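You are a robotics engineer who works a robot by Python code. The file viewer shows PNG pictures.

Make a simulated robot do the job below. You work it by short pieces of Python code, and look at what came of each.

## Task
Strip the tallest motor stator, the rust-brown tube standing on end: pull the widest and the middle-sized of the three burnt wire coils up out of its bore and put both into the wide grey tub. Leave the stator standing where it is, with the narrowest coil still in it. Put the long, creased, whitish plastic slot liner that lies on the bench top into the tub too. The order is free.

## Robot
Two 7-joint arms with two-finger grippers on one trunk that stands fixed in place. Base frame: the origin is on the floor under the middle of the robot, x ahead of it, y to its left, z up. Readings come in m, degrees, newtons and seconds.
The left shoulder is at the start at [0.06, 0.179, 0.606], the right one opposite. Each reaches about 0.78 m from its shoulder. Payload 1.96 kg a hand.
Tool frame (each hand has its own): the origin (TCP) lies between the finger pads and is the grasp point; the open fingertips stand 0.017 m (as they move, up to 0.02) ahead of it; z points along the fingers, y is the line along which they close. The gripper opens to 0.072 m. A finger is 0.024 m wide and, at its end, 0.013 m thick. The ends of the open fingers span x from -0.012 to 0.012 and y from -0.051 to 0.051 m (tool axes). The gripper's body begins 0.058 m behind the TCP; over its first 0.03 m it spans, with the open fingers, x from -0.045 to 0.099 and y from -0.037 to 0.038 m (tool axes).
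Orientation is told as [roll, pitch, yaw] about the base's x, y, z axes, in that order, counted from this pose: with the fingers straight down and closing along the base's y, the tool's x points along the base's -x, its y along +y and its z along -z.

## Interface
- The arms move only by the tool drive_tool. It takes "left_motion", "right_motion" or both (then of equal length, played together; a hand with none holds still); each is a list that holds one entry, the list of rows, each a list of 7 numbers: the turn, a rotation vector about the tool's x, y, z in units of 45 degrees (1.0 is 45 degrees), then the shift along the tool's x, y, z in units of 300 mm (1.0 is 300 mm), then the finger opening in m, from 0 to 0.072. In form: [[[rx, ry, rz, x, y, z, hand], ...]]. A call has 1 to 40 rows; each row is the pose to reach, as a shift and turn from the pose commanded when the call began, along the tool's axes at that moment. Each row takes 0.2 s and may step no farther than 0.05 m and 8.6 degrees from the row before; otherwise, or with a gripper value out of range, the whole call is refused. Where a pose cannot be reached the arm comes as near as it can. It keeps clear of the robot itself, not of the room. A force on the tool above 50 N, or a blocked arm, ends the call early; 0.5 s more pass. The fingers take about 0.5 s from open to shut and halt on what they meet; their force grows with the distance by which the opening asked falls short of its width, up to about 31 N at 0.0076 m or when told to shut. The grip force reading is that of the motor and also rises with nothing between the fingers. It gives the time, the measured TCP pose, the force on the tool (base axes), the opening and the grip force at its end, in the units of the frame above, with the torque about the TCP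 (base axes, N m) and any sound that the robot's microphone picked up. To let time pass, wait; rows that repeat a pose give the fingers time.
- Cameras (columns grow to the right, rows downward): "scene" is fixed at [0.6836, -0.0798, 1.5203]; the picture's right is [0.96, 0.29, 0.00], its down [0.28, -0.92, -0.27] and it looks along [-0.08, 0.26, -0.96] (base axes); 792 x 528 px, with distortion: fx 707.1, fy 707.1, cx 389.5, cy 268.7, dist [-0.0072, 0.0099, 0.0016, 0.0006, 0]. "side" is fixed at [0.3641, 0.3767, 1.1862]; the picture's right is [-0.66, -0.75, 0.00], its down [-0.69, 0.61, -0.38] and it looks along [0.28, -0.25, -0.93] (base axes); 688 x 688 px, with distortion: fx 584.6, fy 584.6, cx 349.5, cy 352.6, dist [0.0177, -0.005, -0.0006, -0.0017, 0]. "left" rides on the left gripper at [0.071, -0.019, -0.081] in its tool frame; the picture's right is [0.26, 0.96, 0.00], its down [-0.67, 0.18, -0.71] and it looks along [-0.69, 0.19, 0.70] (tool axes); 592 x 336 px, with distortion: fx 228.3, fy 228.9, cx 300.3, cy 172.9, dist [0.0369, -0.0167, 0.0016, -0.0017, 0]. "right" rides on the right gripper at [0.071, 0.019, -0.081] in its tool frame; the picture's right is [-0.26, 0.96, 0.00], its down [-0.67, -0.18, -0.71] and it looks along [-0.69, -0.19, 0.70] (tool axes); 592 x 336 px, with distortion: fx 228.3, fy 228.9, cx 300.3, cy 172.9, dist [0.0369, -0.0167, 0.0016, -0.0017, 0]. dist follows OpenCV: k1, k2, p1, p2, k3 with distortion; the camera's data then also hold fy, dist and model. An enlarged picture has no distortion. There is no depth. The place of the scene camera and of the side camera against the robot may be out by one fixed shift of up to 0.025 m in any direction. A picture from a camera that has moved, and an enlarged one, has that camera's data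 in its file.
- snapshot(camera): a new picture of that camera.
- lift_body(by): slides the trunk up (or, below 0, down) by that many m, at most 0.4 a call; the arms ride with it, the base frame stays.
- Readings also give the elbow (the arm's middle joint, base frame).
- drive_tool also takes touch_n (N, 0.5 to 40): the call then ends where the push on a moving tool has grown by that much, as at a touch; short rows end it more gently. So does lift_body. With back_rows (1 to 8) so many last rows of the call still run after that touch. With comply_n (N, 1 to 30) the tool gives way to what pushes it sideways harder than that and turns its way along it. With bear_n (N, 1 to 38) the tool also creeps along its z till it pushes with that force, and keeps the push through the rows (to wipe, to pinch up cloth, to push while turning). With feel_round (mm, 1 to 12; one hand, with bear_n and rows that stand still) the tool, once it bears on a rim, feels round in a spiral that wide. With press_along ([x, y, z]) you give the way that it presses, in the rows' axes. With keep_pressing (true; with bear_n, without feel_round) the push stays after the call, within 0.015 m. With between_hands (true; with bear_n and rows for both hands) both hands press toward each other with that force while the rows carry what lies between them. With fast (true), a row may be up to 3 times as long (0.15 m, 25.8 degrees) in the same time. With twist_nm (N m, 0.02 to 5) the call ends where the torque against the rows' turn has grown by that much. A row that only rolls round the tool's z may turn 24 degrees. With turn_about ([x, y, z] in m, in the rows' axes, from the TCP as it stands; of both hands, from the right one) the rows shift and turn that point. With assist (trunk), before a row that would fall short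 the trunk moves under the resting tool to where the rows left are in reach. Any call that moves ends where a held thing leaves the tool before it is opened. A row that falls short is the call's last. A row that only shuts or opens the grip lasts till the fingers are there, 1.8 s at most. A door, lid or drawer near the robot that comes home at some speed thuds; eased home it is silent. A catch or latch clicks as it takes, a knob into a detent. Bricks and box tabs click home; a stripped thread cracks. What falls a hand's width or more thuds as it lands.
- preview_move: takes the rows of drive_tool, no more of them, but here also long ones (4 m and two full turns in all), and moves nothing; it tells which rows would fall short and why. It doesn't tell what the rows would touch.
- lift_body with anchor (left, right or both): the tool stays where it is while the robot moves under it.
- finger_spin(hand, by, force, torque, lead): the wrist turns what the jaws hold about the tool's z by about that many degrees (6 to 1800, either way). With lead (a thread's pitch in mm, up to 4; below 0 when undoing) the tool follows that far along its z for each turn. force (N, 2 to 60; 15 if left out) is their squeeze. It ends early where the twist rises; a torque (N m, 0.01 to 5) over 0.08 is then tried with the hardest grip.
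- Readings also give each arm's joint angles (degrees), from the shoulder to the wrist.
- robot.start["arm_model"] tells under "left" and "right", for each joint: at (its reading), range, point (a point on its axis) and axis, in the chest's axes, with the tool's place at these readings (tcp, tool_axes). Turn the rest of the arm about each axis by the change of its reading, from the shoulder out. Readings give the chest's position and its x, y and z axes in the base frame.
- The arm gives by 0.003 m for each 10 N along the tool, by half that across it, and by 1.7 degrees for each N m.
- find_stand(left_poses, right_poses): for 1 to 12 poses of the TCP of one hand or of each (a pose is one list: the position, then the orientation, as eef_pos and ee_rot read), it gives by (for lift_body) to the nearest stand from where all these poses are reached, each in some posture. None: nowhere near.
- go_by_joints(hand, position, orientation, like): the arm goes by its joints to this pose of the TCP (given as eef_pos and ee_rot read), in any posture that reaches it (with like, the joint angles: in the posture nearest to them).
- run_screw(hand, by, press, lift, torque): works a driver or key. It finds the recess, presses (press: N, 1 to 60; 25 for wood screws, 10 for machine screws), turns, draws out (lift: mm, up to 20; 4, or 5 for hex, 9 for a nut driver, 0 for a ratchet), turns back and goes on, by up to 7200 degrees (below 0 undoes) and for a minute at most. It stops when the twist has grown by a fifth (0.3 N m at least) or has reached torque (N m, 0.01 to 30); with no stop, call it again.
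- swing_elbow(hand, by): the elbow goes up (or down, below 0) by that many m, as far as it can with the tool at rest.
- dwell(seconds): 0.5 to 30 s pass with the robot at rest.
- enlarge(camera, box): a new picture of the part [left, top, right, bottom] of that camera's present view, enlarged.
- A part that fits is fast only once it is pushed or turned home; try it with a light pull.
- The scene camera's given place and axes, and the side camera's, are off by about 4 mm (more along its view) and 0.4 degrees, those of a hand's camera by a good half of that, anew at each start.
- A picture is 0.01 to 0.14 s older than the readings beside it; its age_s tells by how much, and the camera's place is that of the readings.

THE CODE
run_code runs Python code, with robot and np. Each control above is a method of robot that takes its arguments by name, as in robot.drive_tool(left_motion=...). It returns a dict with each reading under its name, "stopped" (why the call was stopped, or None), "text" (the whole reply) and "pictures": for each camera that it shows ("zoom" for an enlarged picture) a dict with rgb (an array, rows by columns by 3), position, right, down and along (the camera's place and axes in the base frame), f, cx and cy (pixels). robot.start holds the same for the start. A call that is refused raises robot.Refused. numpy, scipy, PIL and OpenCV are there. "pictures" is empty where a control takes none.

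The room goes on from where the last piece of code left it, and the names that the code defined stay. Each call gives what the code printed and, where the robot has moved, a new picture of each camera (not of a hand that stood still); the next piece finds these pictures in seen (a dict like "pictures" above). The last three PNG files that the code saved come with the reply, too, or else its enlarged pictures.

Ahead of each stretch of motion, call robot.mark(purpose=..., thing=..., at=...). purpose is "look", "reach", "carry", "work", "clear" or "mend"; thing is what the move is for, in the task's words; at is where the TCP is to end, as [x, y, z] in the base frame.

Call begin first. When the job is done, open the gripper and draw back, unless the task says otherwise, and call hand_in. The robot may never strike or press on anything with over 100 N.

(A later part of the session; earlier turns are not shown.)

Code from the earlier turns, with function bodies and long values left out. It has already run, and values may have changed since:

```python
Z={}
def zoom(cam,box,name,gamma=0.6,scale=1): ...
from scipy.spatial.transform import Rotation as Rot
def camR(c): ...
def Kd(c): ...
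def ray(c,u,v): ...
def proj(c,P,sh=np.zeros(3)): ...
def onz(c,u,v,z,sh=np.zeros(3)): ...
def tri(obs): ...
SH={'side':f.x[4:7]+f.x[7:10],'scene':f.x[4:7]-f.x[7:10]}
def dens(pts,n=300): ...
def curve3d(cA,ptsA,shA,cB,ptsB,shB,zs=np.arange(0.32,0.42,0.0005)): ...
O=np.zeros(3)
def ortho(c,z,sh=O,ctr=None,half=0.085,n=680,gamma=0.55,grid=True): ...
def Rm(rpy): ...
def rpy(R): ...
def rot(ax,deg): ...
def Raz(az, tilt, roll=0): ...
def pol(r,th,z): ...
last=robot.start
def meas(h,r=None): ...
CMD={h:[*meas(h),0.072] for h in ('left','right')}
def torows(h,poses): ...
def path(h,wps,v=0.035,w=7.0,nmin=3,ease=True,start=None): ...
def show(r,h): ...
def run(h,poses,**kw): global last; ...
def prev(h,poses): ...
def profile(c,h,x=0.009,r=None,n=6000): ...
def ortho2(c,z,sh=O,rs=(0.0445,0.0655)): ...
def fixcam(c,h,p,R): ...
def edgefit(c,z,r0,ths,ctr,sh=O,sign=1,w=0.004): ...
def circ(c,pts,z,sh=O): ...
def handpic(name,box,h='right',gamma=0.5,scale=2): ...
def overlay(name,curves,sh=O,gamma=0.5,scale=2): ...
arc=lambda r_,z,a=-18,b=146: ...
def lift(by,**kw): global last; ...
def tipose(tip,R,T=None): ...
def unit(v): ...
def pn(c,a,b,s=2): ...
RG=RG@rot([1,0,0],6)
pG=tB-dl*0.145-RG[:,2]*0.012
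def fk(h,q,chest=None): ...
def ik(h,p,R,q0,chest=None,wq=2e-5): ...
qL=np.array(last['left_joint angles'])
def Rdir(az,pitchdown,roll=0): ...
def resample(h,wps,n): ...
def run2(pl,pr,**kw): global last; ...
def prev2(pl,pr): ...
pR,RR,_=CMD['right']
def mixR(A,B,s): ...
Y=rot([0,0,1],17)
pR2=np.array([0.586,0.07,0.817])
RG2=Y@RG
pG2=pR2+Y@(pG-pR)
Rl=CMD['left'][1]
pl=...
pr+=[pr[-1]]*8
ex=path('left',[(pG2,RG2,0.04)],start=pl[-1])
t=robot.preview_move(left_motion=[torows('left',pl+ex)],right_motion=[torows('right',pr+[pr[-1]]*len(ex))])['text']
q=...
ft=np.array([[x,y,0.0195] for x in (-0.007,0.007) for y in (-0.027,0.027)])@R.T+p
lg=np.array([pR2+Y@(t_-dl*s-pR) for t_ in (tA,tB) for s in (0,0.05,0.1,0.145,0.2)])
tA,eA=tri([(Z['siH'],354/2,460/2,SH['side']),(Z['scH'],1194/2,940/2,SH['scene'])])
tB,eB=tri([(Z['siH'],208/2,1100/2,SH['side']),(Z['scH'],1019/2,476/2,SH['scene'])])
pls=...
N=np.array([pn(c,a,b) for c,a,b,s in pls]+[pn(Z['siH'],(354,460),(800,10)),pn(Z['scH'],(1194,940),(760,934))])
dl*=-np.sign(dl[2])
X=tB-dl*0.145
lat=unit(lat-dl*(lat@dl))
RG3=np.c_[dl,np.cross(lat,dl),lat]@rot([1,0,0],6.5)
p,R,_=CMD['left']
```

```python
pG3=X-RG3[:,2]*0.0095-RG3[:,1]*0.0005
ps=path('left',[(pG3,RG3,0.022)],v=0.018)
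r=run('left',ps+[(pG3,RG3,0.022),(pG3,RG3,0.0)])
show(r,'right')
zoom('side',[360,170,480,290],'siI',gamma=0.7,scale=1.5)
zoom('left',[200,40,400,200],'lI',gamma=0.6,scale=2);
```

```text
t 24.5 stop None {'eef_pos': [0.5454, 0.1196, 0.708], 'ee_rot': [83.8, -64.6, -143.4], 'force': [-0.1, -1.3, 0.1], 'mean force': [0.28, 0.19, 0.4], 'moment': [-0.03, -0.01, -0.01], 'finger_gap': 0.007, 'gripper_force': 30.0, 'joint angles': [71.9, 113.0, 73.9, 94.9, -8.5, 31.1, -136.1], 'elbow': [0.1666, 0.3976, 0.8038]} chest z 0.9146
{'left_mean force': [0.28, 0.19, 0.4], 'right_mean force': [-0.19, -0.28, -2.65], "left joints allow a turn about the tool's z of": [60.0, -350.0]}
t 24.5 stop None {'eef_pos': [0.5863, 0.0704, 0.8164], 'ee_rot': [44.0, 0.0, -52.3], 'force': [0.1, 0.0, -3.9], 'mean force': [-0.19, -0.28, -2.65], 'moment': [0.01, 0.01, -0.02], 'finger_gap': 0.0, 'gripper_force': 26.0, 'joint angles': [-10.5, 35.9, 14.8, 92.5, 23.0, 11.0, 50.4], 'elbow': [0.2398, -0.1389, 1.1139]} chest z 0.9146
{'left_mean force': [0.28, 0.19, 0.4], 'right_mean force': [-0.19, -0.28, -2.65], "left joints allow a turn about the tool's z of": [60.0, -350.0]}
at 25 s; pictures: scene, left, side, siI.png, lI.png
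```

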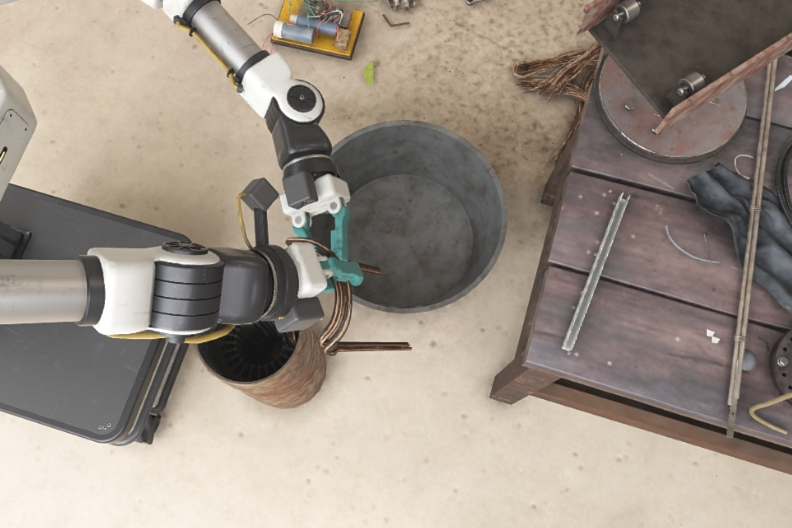

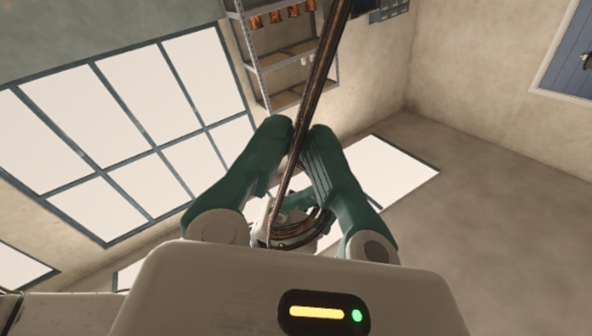

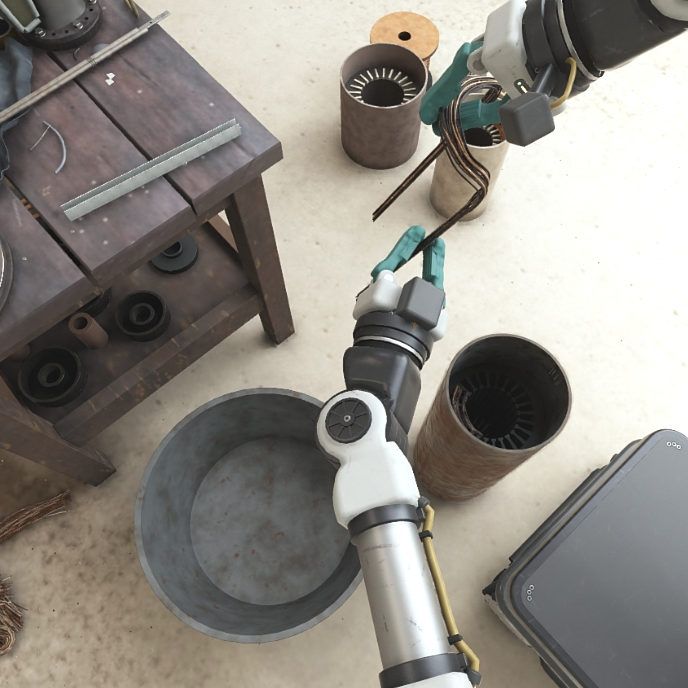

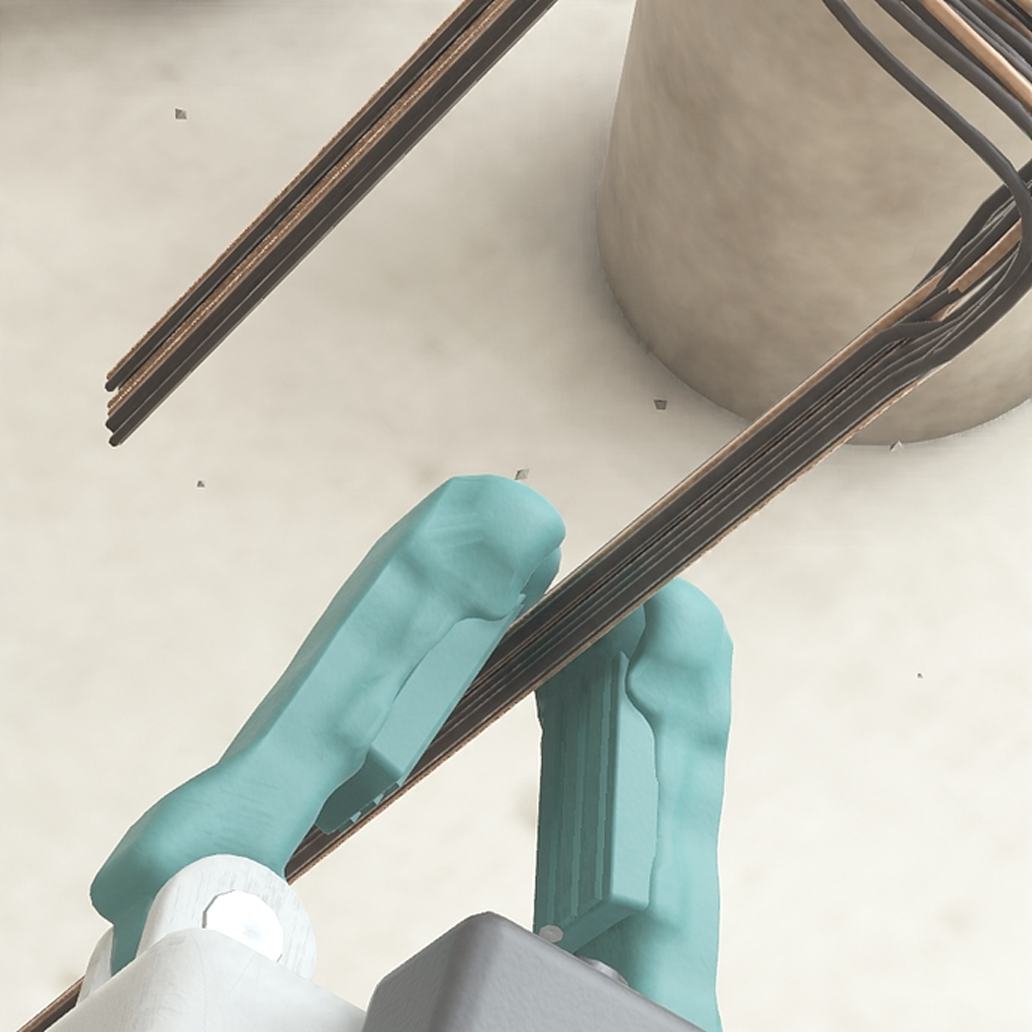

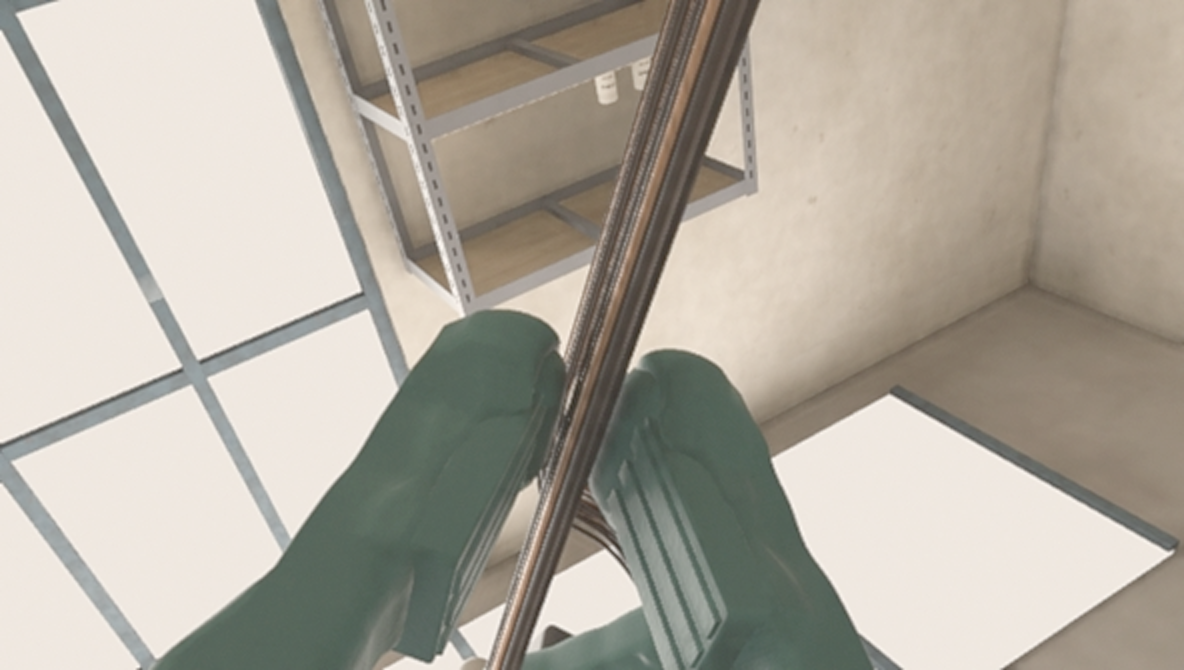

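```python
pL,RL,_=CMD['left'];pR,RR,_=CMD['right']
ycoil=np.cross(lat,dl)
apex=(tA+tB)/2-dl*0.2505+ycoil*0.0478
print('apex in right tool',RR.T@(apex-pR))
piv=pR+RR@np.array([0,0,-0.008])
ax=np.cross(dl,[0,0,-1]);ang=np.degrees(np.arcsin(np.linalg.norm(ax)));print(ax,ang)
LA=RL.T@(tA-pL);LB=RL.T@(tB-pL);print(LA,LB)
ss=np.array([0.06,0.18,0.34,0.51,0.68,0.83,0.94,1.0])
pl=[(piv+rot(ax,ang*s)@(pL-piv)+[0,0,0.005*s],rot(ax,ang*s)@RL,0.0) for s in ss]
pr=[(piv+rot(ax,16*s)@(pR-piv),rot(ax,16*s)@RR,0.0) for s in ss]
t=robot.preview_move(left_motion=[torows('left',pl)],right_motion=[torows('right',pr)])['text'];print(t)
if 'every row' in t:
    r=run2(pl,pr)
    zoom('left',[200,40,400,200],'lJ',gamma=0.6,scale=2);
    zoom('side',[380,20,600,290],'siJ',gamma=0.7,scale=1.5)
```

```text
apex in right tool [-0.0004535   0.00106351 -0.00809993]
[-0.26033015  0.34633802  0.        ] 25.675182810182612
[0.14426038 0.01306576 0.11978826] [0.145  0.0005 0.0095]
every row is in reach
t 26.7 stop stopped in row 8 (left hand): the held thing left the tool; the commanded pose is now the measured one {'eef_pos': [0.506, 0.0911, 0.723], 'ee_rot': [4.8, -89.7, -64.0], 'force': [-0.6, -0.3, -0.1], 'moment': [0.01, 0.03, 0.02], 'finger_gap': 0.0, 'gripper_force': 29.7, 'joint angles': [76.5, 111.0, 69.0, 107.2, 1.0, 24.6, -120.5], 'elbow': [0.149, 0.4123, 0.805]} chest z 0.9146
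{"left joints allow a turn about the tool's z of": [90.0, -340.0], "right joints allow a turn about the tool's z of": [130.0, -280.0], 'stopped in row 8 (left hand)': 'the held thing left the tool; the commanded pose is now the measured one'}
t 26.7 stop stopped in row 8 (left hand): the held thing left the tool; the commanded pose is now the measured one {'eef_pos': [0.5843, 0.0705, 0.8155], 'ee_rot': [28.2, 0.2, -51.8], 'force': [-0.6, 0.8, -2.1], 'moment': [0.01, -0.02, 0.06], 'finger_gap': 0.0, 'gripper_force': 25.8, 'joint angles': [-24.0, 39.9, -1.6, 78.3, 14.4, 35.2, 65.1], 'elbow': [0.2426, -0.0985, 1.1008]} chest z 0.9146
{"left joints allow a turn about the tool's z of": [90.0, -340.0], "right joints allow a turn about the tool's z of": [130.0, -280.0], 'stopped in row 8 (left hand)': 'the held thing left the tool; the commanded pose is now the measured one'}
at 27 s; pictures: scene, right, left, side, lJ.png, siJ.png
```

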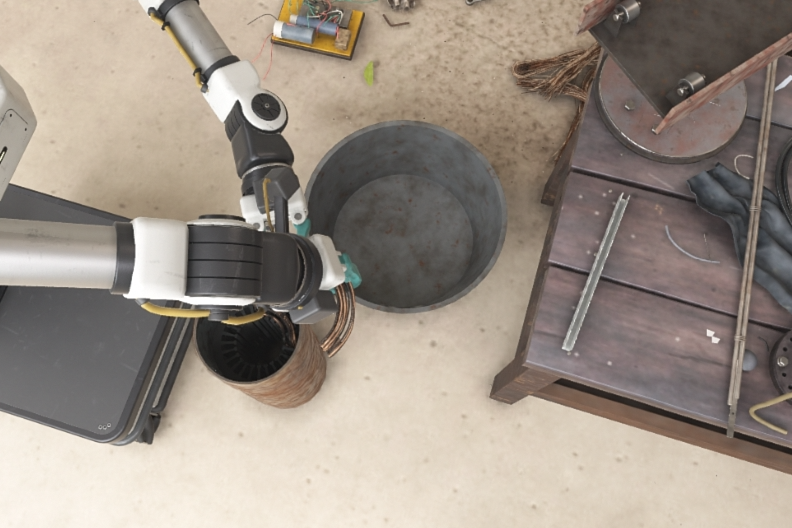

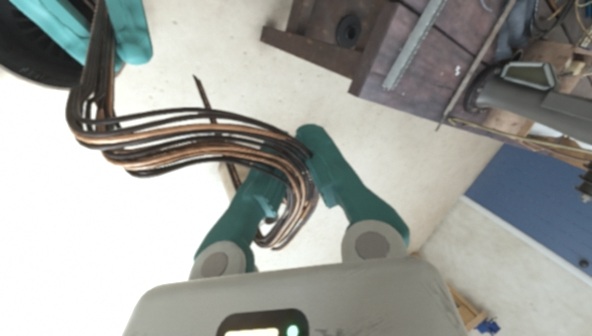

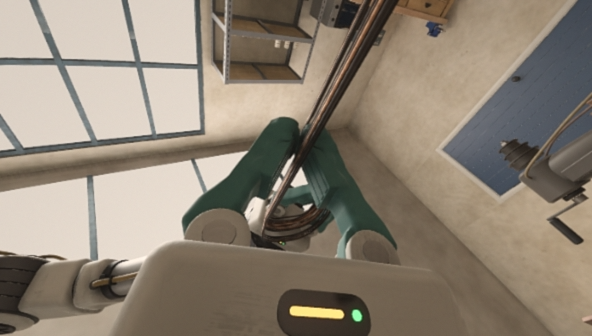

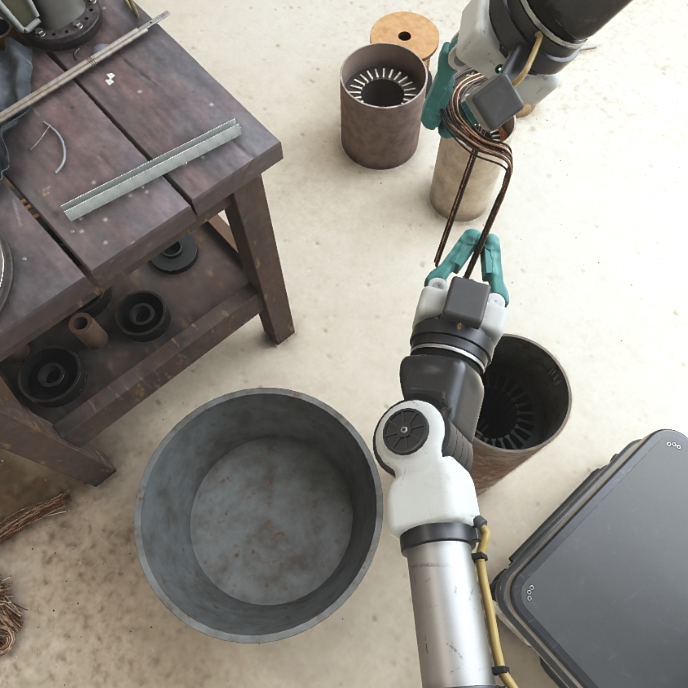

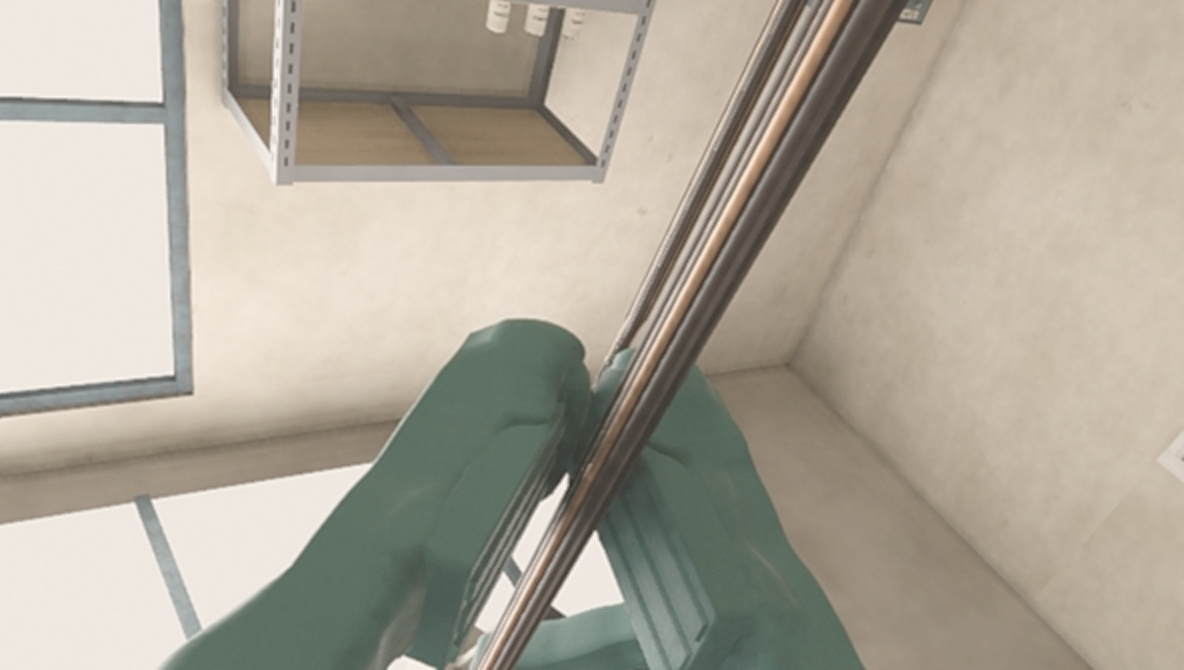

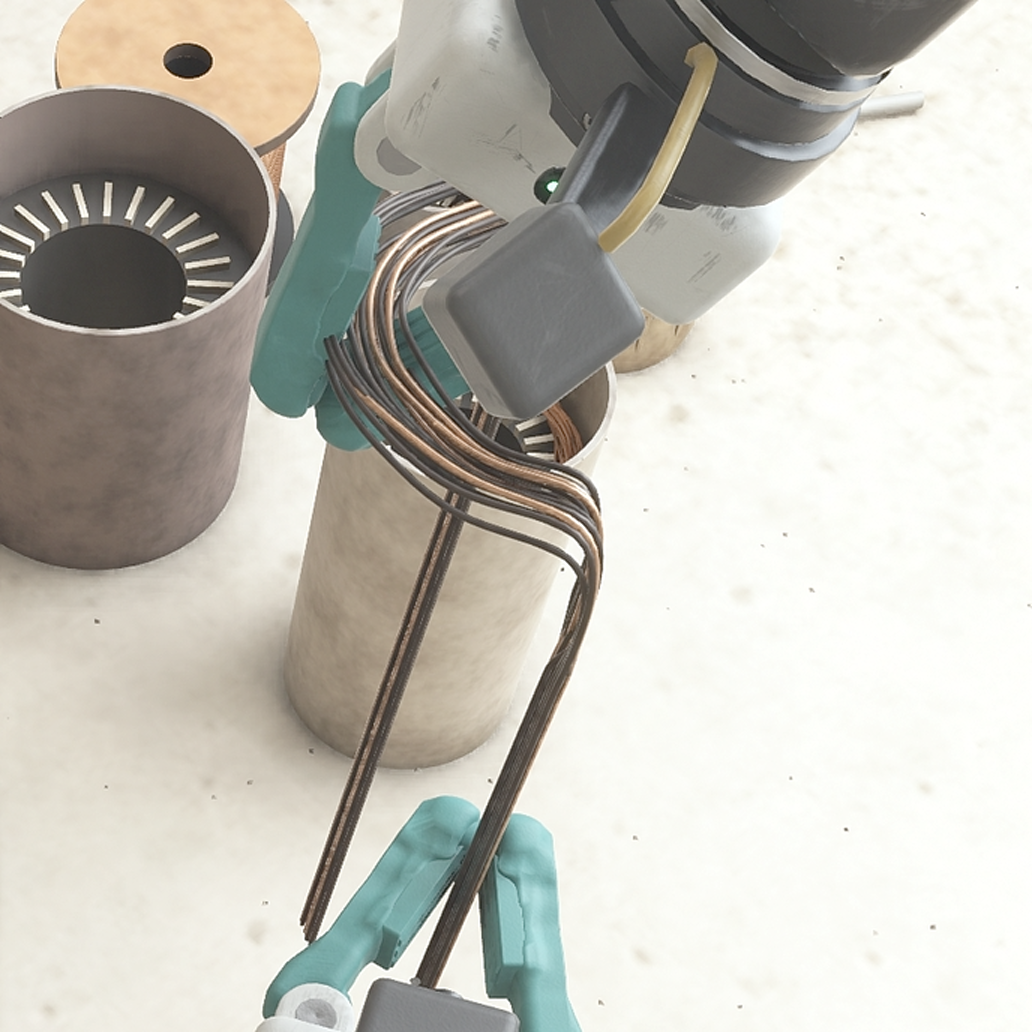

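```python
zoom('side',[415,85,485,155],'siK',gamma=0.7,scale=1.5)
zoom('scene',[280,200,380,370],'scK',gamma=0.7,scale=2)
handpic('rK',[0,0,450,255]);
```

```text
at 27 s; pictures: siK.png, scK.png, rK.png
```

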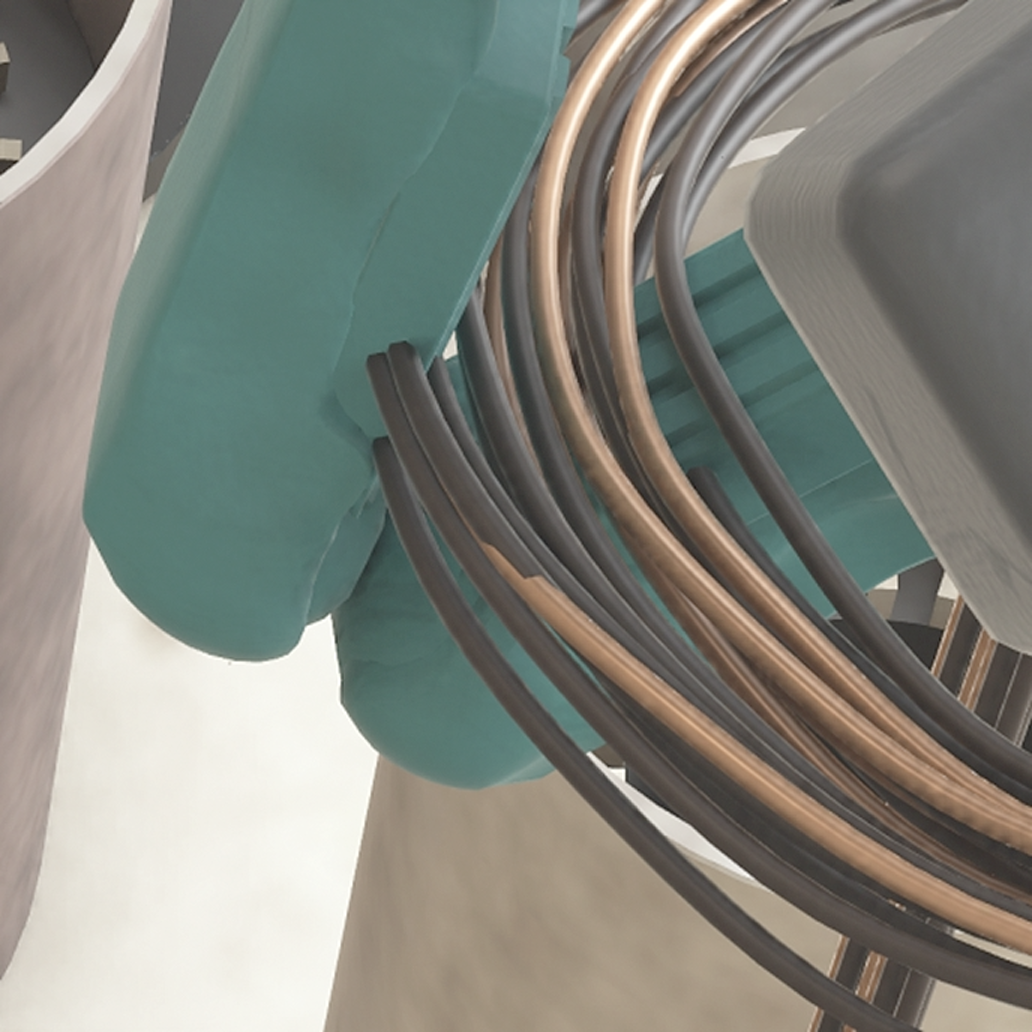

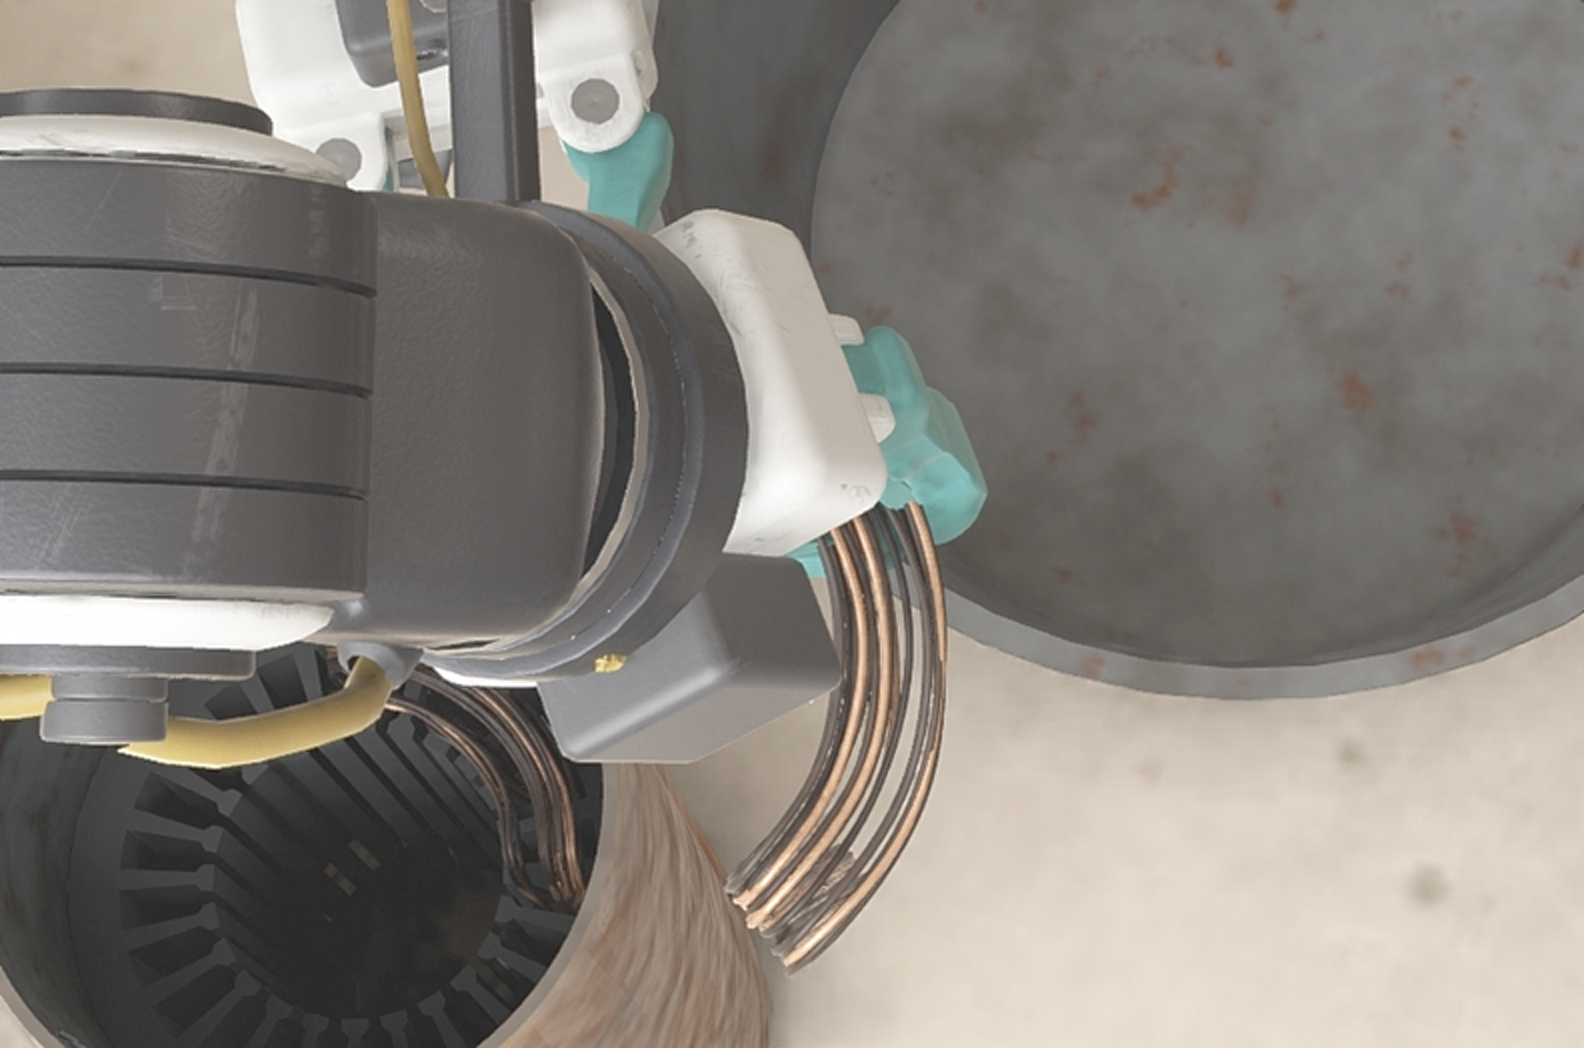

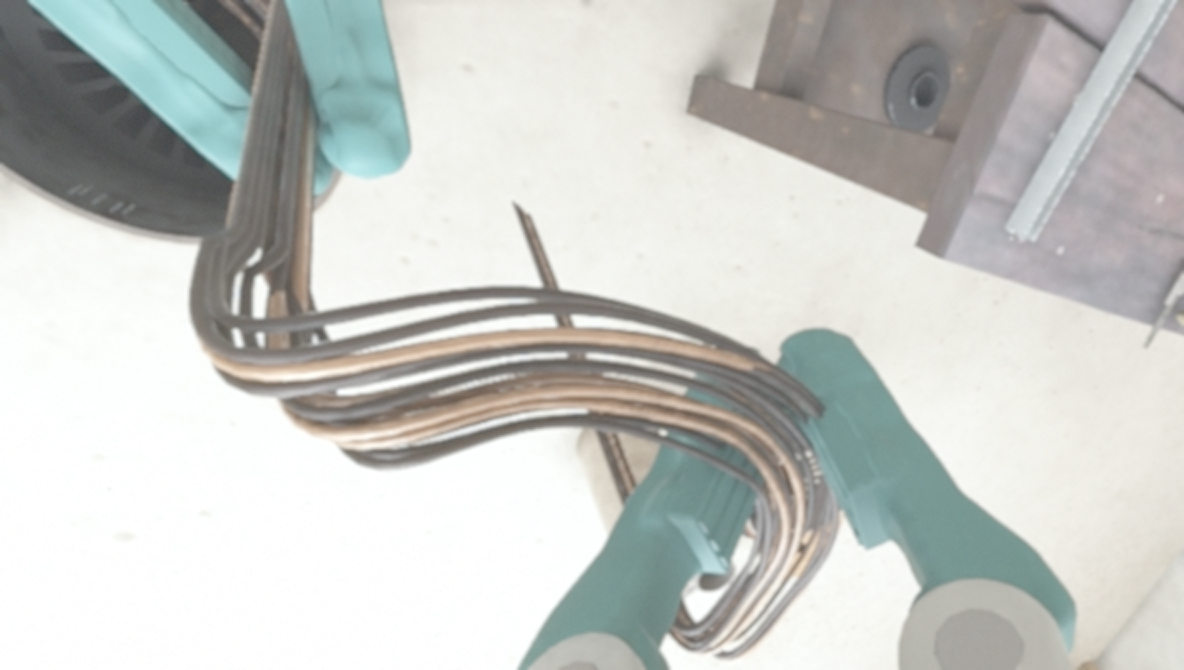

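```python
tA2,e=tri([(Z['siJ'],310/1.5,932/1.5,SH['side']),(Z['rK'],519/2,207/2)]);print(tA2,e,proj(Z['scK'],tA2,SH['scene'])*2)
N=np.array([pn(Z['siJ'],(310,932),(455,510),1.5),pn(Z['siJ'],(428,985),(560,680),1.5),pn(Z['rK'],(519,207),(630,495)),pn(Z['lJ'],(838,0),(497,665))])
d2=np.linalg.svd(N)[2][-1];d2*=-np.sign(d2[2]);print(d2,N@d2)
cA2,e=tri([(Z['scK'],760/2,925/2,SH['scene']),(Z['rK'],698/2,640/2)]);print(cA2,e,unit(tA2-cA2))
cB2,e=tri([(Z['siJ'],598/1.5,545/1.5,SH['side']),(Z['rK'],275/2,395/2)]);print(cB2,e,np.linalg.norm(cA2-cB2))
for h in ('right','left'):
    p,R,_=CMD[h];print(h,'leg dir',(R.T@d2).round(3),'lat',(R.T@unit(cA2-cB2)).round(3),'cA',(R.T@(cA2-p)).round(4),'cB',(R.T@(cB2-p)).round(4))
print(unit(cA2-cB2))
```

```text
[0.57138145 0.04981287 0.57489065] [0.0001, 0.0001] [[847.03219203 832.59157949]]
[-0.05637893  0.18418157 -0.98127395] [-0.00274564  0.00190774  0.00035304  0.00052273]
[ 0.59138008 -0.00301454  0.80028839] [0.0015, 0.0015] [-0.08606452  0.22734387 -0.97000395]
[0.51351384 0.07525993 0.82283935] [0.0001, 0.0001] 0.11268802247685937
right leg dir [ 0.176 -0.403  0.898] lat [-0.974  0.007  0.227] cA [-0.0622 -0.0422 -0.0056] cB [ 0.0475 -0.043  -0.0312]
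left leg dir [ 0.982  0.045 -0.182] lat [0.195 0.238 0.951] cA [-0.0779  0.0252  0.1242] cB [-0.0999 -0.0016  0.0169]
[ 0.69098953 -0.69461216 -0.20011852]
at 27 s; pictures: none, as the robot has not moved
```

```python
def arcp(th): return np.array([0.055*np.sin(np.radians(th)),0.055*np.cos(np.radians(th))-0.0072,0])
COM=np.array([0,0.0078,0.087]);TIPB=np.array([0.0545,0,0.25]);TIPA=np.array([-0.0545,0,0.25])
def hangR(th,a):
    g=unit(COM-arcp(th));t=np.array([np.cos(np.radians(th)),-np.sin(np.radians(th)),0]);t=unit(t-g*(t@g))
    return Raz(a,0)@np.c_[t,np.cross(g,t),g].T
def handpts(g):
    P=[]
    def box(x0,x1,y0,y1,z0,z1,s=0.004):
        X,Y,Z_=np.meshgrid(*[np.linspace(a,b,max(2,int((b-a)/s)+1)) for a,b in ((x0,x1),(y0,y1),(z0,z1))]);P.append(np.c_[X.ravel(),Y.ravel(),Z_.ravel()])
    box(-.018,.018,-.0375,.0375,-.09,-.058);box(-.045,-.018,-.018,.018,-.095,-.06);box(.062,.099,-.035,.035,-.106,-.072)
    for z in np.arange(-.2,-.089,.006):
        a=np.linspace(0,6.28,40);P.append(np.c_[.041*np.cos(a),.041*np.sin(a),np.full(40,z)])
    for z in np.arange(-.056,.0201,.004):
        f=np.clip((z+.05)/.062,0,1);yi=0.018*(1-f)+g/2*f;w=.012 if (0.002<z<0.017 or z<-.042) else .008
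        for s in (1,-1): box(-w,w,min(s*yi,s*(yi+.015+.003*(1-f))),max(s*yi,s*(yi+.015+.003*(1-f))),z,z+1e-4)
    return np.vstack(P)
from scipy.spatial import cKDTree
def clear2(a,b): return cKDTree(handpts(a[2])@a[1].T+a[0]).query(handpts(b[2])@b[1].T+b[0])[0].min()
WIRE=np.array([arcp(t) for t in np.arange(-82.5,83,3)]+[[s*.0545,0,z] for s in (1,-1) for z in np.arange(0,.251,.004)])
def wireclear(a,Rc,oc): return cKDTree(handpts(a[2])@a[1].T+a[0]).query(WIRE@Rc.T+oc)[0].min()-0.0045
HZ=np.array([0,0,-0.008])
def hp_(X,R,g=0.0): return (np.array(X,float)-R@HZ,R,g)
apx=np.array([0.565,0.115,0.76]);phi=58
Rr=Raz(phi,30);PRr=hp_(apx,Rr)
Rc=hangR(0,phi);oc=apx-Rc@arcp(0)
th=56
H=oc+Rc@arcp(th)
def Rin(Rc,th,up=0):
    t=np.array([np.cos(np.radians(th)),-np.sin(np.radians(th)),0]);n=np.array([np.sin(np.radians(th)),np.cos(np.radians(th)),0])
    return Rc@np.c_[t,np.cross(-n,t),-n]@rot([1,0,0],-up)
for up in (0,10,20):
    Rl=Rin(Rc,th-8,up);A=hp_(H,Rl,0.028)
    print(up,Rl[:,2].round(2),Rl[:,0].round(2),'hands',clear2(A,PRr).round(4),'wire',wireclear(A,Rc,oc).round(4))
Rl=Rin(Rc,th-8,5)
# guide pose: cage on leg B on the free-hang line
Rg=Rc@np.c_[[0,0,1],[0,1,0],[-1,0,0]]@rot([1,0,0],6);Gd=oc+Rc@[.0545,0,.085]
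print(np.linalg.det(Rg),Rot.from_matrix(CMD['left'][1].T@Rg).as_rotvec(degrees=True),Rot.from_matrix(Rg.T@Rl).as_rotvec(degrees=True))
g0=unit(COM-arcp(0));g1=unit(COM-arcp(th));ax=Rc@np.cross(g1,g0);an=np.degrees(np.arcsin(np.linalg.norm(ax)));Q=rot(ax,an)
H2=apx+Q@(H-apx);Rl2=Q@Rl;print(an,H2-H,Rl2.round(2))
RF=Raz(-15,55);Rcf=hangR(th,-15);HF=np.array([0.885,0.14,0.607])-Rcf@(TIPB-arcp(th));print('HF',HF,'tipA',HF+Rcf@(TIPA-arcp(th)))
Ls=[hp_(Gd,Rg,0.0),hp_(H-Rl[:,2]*0.045,Rl,0.028),hp_(H,Rl,0.028),hp_(H2,Rl2),hp_(H2,Rl2),hp_([0.52,0.2,0.72],Raz(100,-35)),hp_([0.54,0.23,0.70],Raz(65,0)),hp_([0.62,0.2,0.78],Raz(25,30)),hp_(HF+[0,0,.04],RF),hp_(HF,RF)]
away=hp_(apx+[-0.1,-0.2,0.02],Raz(64,15),0.03)
Rs_=[PRr]*4+[away]*6
prev2(Ls,Rs_)
q=np.array(last['left_joint angles'])
for a,b in zip([tuple(CMD['left'])]+Ls,Ls):
    for p_,R_,g in path('left',[b],start=a,ease=False): q,e=ik('left',p_,R_,q)
    print(q.round(0),round(e,4),fk('left',q)[2][3].round(3))
```

```text
0 [ 0.31 -0.91 -0.28] [-0.93 -0.22 -0.31] hands 0.0082 wire 0.0073
10 [ 0.34 -0.83 -0.43] [-0.93 -0.22 -0.31] hands 0.0082 wire 0.007
20 [ 0.37 -0.73 -0.57] [-0.93 -0.22 -0.31] hands 0.002 wire 0.007
0.9999999999999997 [-20.9284148    6.8071478   23.71572652] [ 24.2933727   31.83569127 -85.14842415]
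30.599630779156307 [ 0.00188522 -0.0002053   0.02718742] [[-0.96 -0.27  0.09]
 [-0.21  0.48 -0.85]
 [ 0.19 -0.83 -0.52]]
HF [0.76237745 0.11881172 0.82528627] tipA [0.79378991 0.10735536 0.55703956]
10 every row is in reach
[  90.  129.   65.  108.  -15.    9. -145.] 0.0 [0.092 0.377 0.733]
[ 64.  64.  54. 104.  33.  43. -54.] 0.0 [0.197 0.39  1.016]
[ 58.  68.  54. 103.  34.  37. -55.] 0.0 [0.222 0.381 0.998]
[ 44.  54.  42.  93.  31.  55. -16.] 0.0 [0.247 0.322 1.051]
[ 44.  54.  42.  93.  31.  55. -16.] 0.0 [0.247 0.322 1.051]
[ 38.  51.  30.  91.  16.  48. -18.] 0.0 [0.253 0.306 1.06 ]
[ 17.  50.  15.  83. -15.  49. -22.] 0.0 [0.283 0.235 1.062]
[  6.  42.  11.  85. -40.  32. -34.] 0.0 [0.267 0.192 1.093]
[ 15.  65.  43.  48. -41.  23. -88.] 0.0 [0.314 0.221 1.007]
[ 15.  68.  41.  49. -42.  18. -86.] 0.0 [0.319 0.222 0.993]
at 27 s; pictures: scene, side
```

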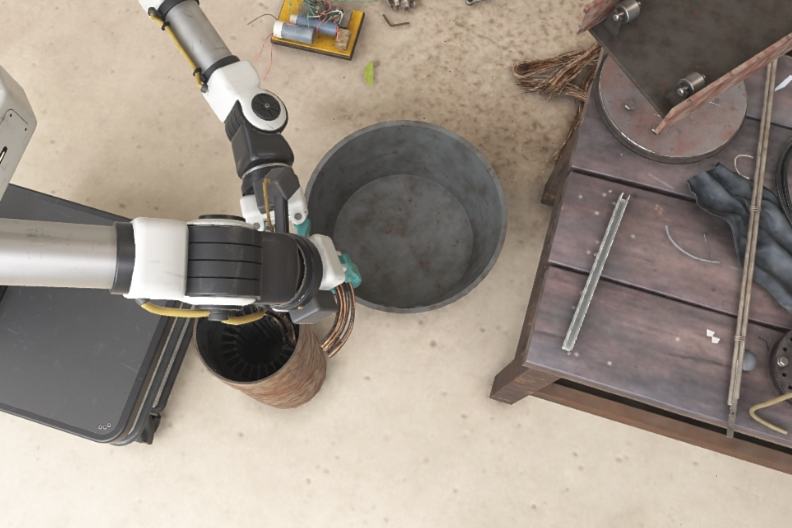

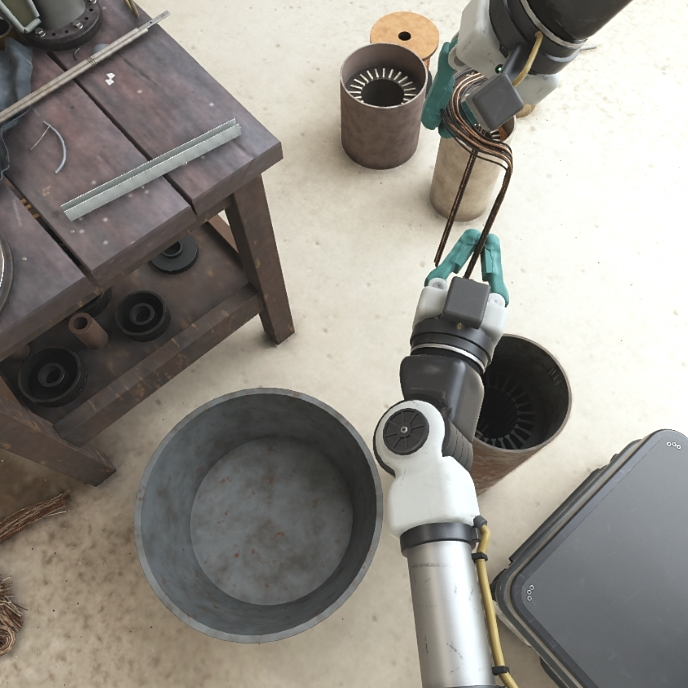

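```python
Rg=Rc@np.c_[[0,0,1],[0,1,0],[-1,0,0]]@rot([1,0,0],12)
Gp=(oc+Rc@[.0545,0,.08]+Rg[:,2]*0.008,Rg,0.0)
n=9
pl=path('left',[Gp],nmin=n);pr=path('right',[PRr],nmin=n);print(len(pl),len(pr))
pl+=[(Gp[0],Rg,0.028)]*2
PRE=hp_(H-Rl[:,2]*0.055,Rl,0.028)
pl2=path('left',[(Gp[0]-Rg[:,2]*0.045-Rg[:,0]*0.015,mixR(Rg,Rl,0.15),0.028),((Gp[0]+PRE[0])/2-Rg[:,2]*0.04,mixR(Rg,Rl,0.6),0.028),PRE],start=pl[-1],v=0.02)
print([(wireclear(a,Rc,oc).round(3),clear2(a,PRr).round(3)) for a in pl2])
pl+=pl2;pr+=[pr[-1]]*(len(pl)-len(pr))
t=robot.preview_move(left_motion=[torows('left',pl)],right_motion=[torows('right',pr)])['text'];print(t,len(pl))
if 'every row' in t and min(wireclear(a,Rc,oc) for a in pl2)>0.004:
    robot.mark(purpose='mend',thing='widest coil: leg slipped, left hand takes it by the arc near a corner instead',at=hp_(H,Rl)[0].round(4).tolist())
    r=run2(pl,pr)
```

```text
9 9
[(np.float64(0.01), np.float64(0.046)), (np.float64(0.007), np.float64(0.052)), (np.float64(0.011), np.float64(0.062)), (np.float64(0.017), np.float64(0.066)), (np.float64(0.02), np.float64(0.068)), (np.float64(0.023), np.float64(0.07)), (np.float64(0.026), np.float64(0.071)), (np.float64(0.028), np.float64(0.071)), (np.float64(0.03), np.float64(0.069)), (np.float64(0.031), np.float64(0.065)), (np.float64(0.029), np.float64(0.06)), (np.float64(0.028), np.float64(0.052)), (np.float64(0.026), np.float64(0.043)), (np.float64(0.025), np.float64(0.035)), (np.float64(0.025), np.float64(0.029)), (np.float64(0.025), np.float64(0.026))]
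every row is in reach 27
t 33.0 stop None {'eef_pos': [0.4997, 0.1622, 0.7664], 'ee_rot': [-68.0, -17.9, 13.3], 'force': [-0.3, 0.2, 0.6], 'moment': [0.0, -0.02, 0.01], 'finger_gap': 0.028, 'gripper_force': 0.0, 'joint angles': [65.9, 63.4, 54.8, 105.2, 31.5, 43.4, -52.9], 'elbow': [0.1875, 0.391, 1.0157]} chest z 0.9142
{"left joints allow a turn about the tool's z of": [180.0, -240.0], "right joints allow a turn about the tool's z of": [150.0, -260.0]}
t 33.0 stop None {'eef_pos': [0.5674, 0.117, 0.7532], 'ee_rot': [29.8, 0.4, -32.2], 'force': [-0.6, 0.1, -2.5], 'moment': [0.04, 0.01, -0.02], 'finger_gap': 0.0, 'gripper_force': 26.4, 'joint angles': [-18.1, 49.3, 10.9, 75.7, 16.2, 31.5, 43.7], 'elbow': [0.2727, -0.101, 1.0653]} chest z 0.9142
{"left joints allow a turn about the tool's z of": [180.0, -240.0], "right joints allow a turn about the tool's z of": [150.0, -260.0]}
at 33 s; pictures: scene, right, left, side
```

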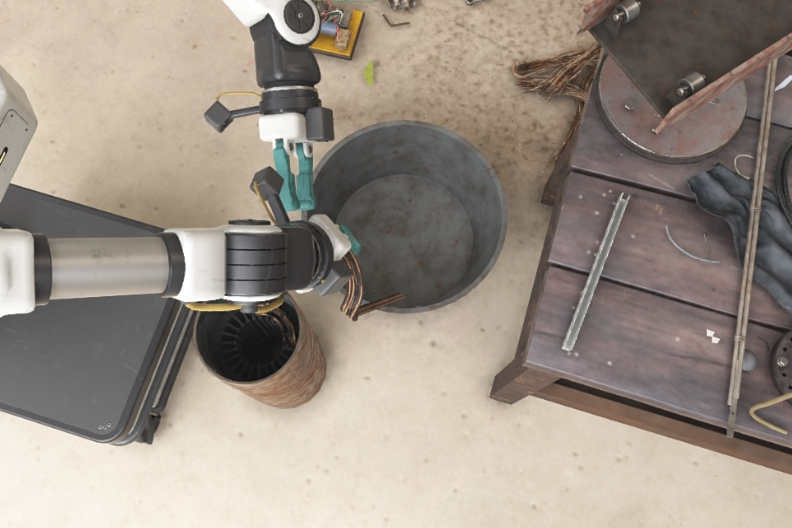

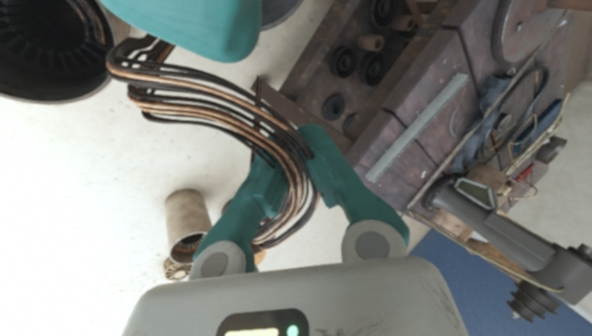

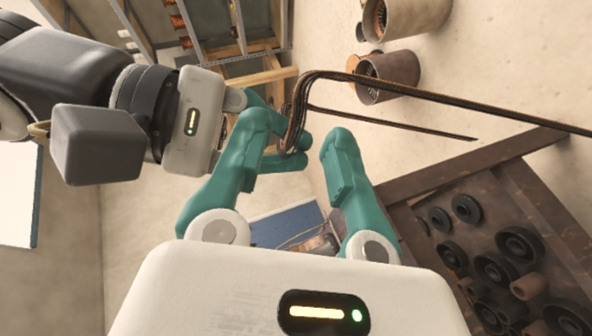

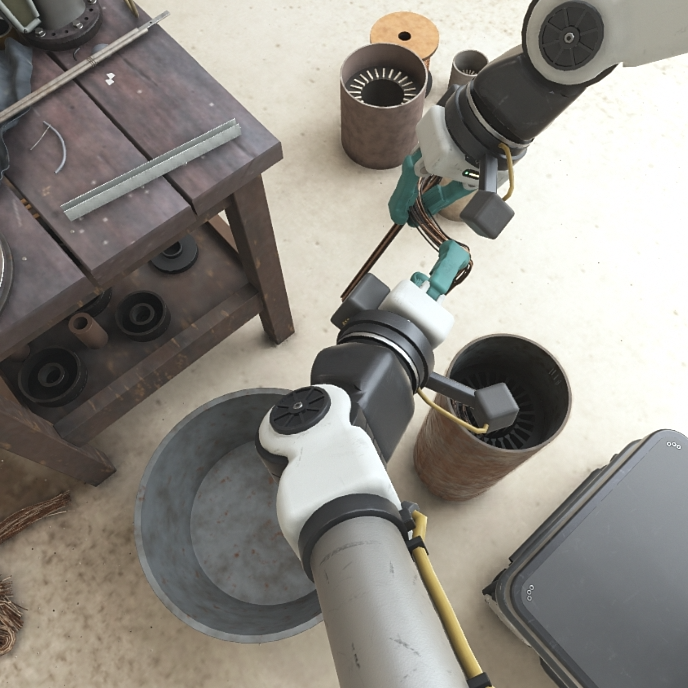

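```python
zoom('side',[330,160,500,330],'siL',gamma=0.7,scale=2)
zoom('scene',[280,180,420,335],'scL',gamma=0.7,scale=2)
zoom('left',[200,20,500,220],'lL',gamma=0.7,scale=2)
handpic('rL2',[0,0,450,255])
Wp=WIRE@Rc.T+oc
for n,sh in (('siL',SH['side']),('scL',SH['scene']),('lL',O)): overlay(n,[(Wp,(0,0,255)),(H[None],(255,0,0))],sh,0.7)
```

```text
at 33 s; pictures: siL_ov.png, scL_ov.png, lL_ov.png
```

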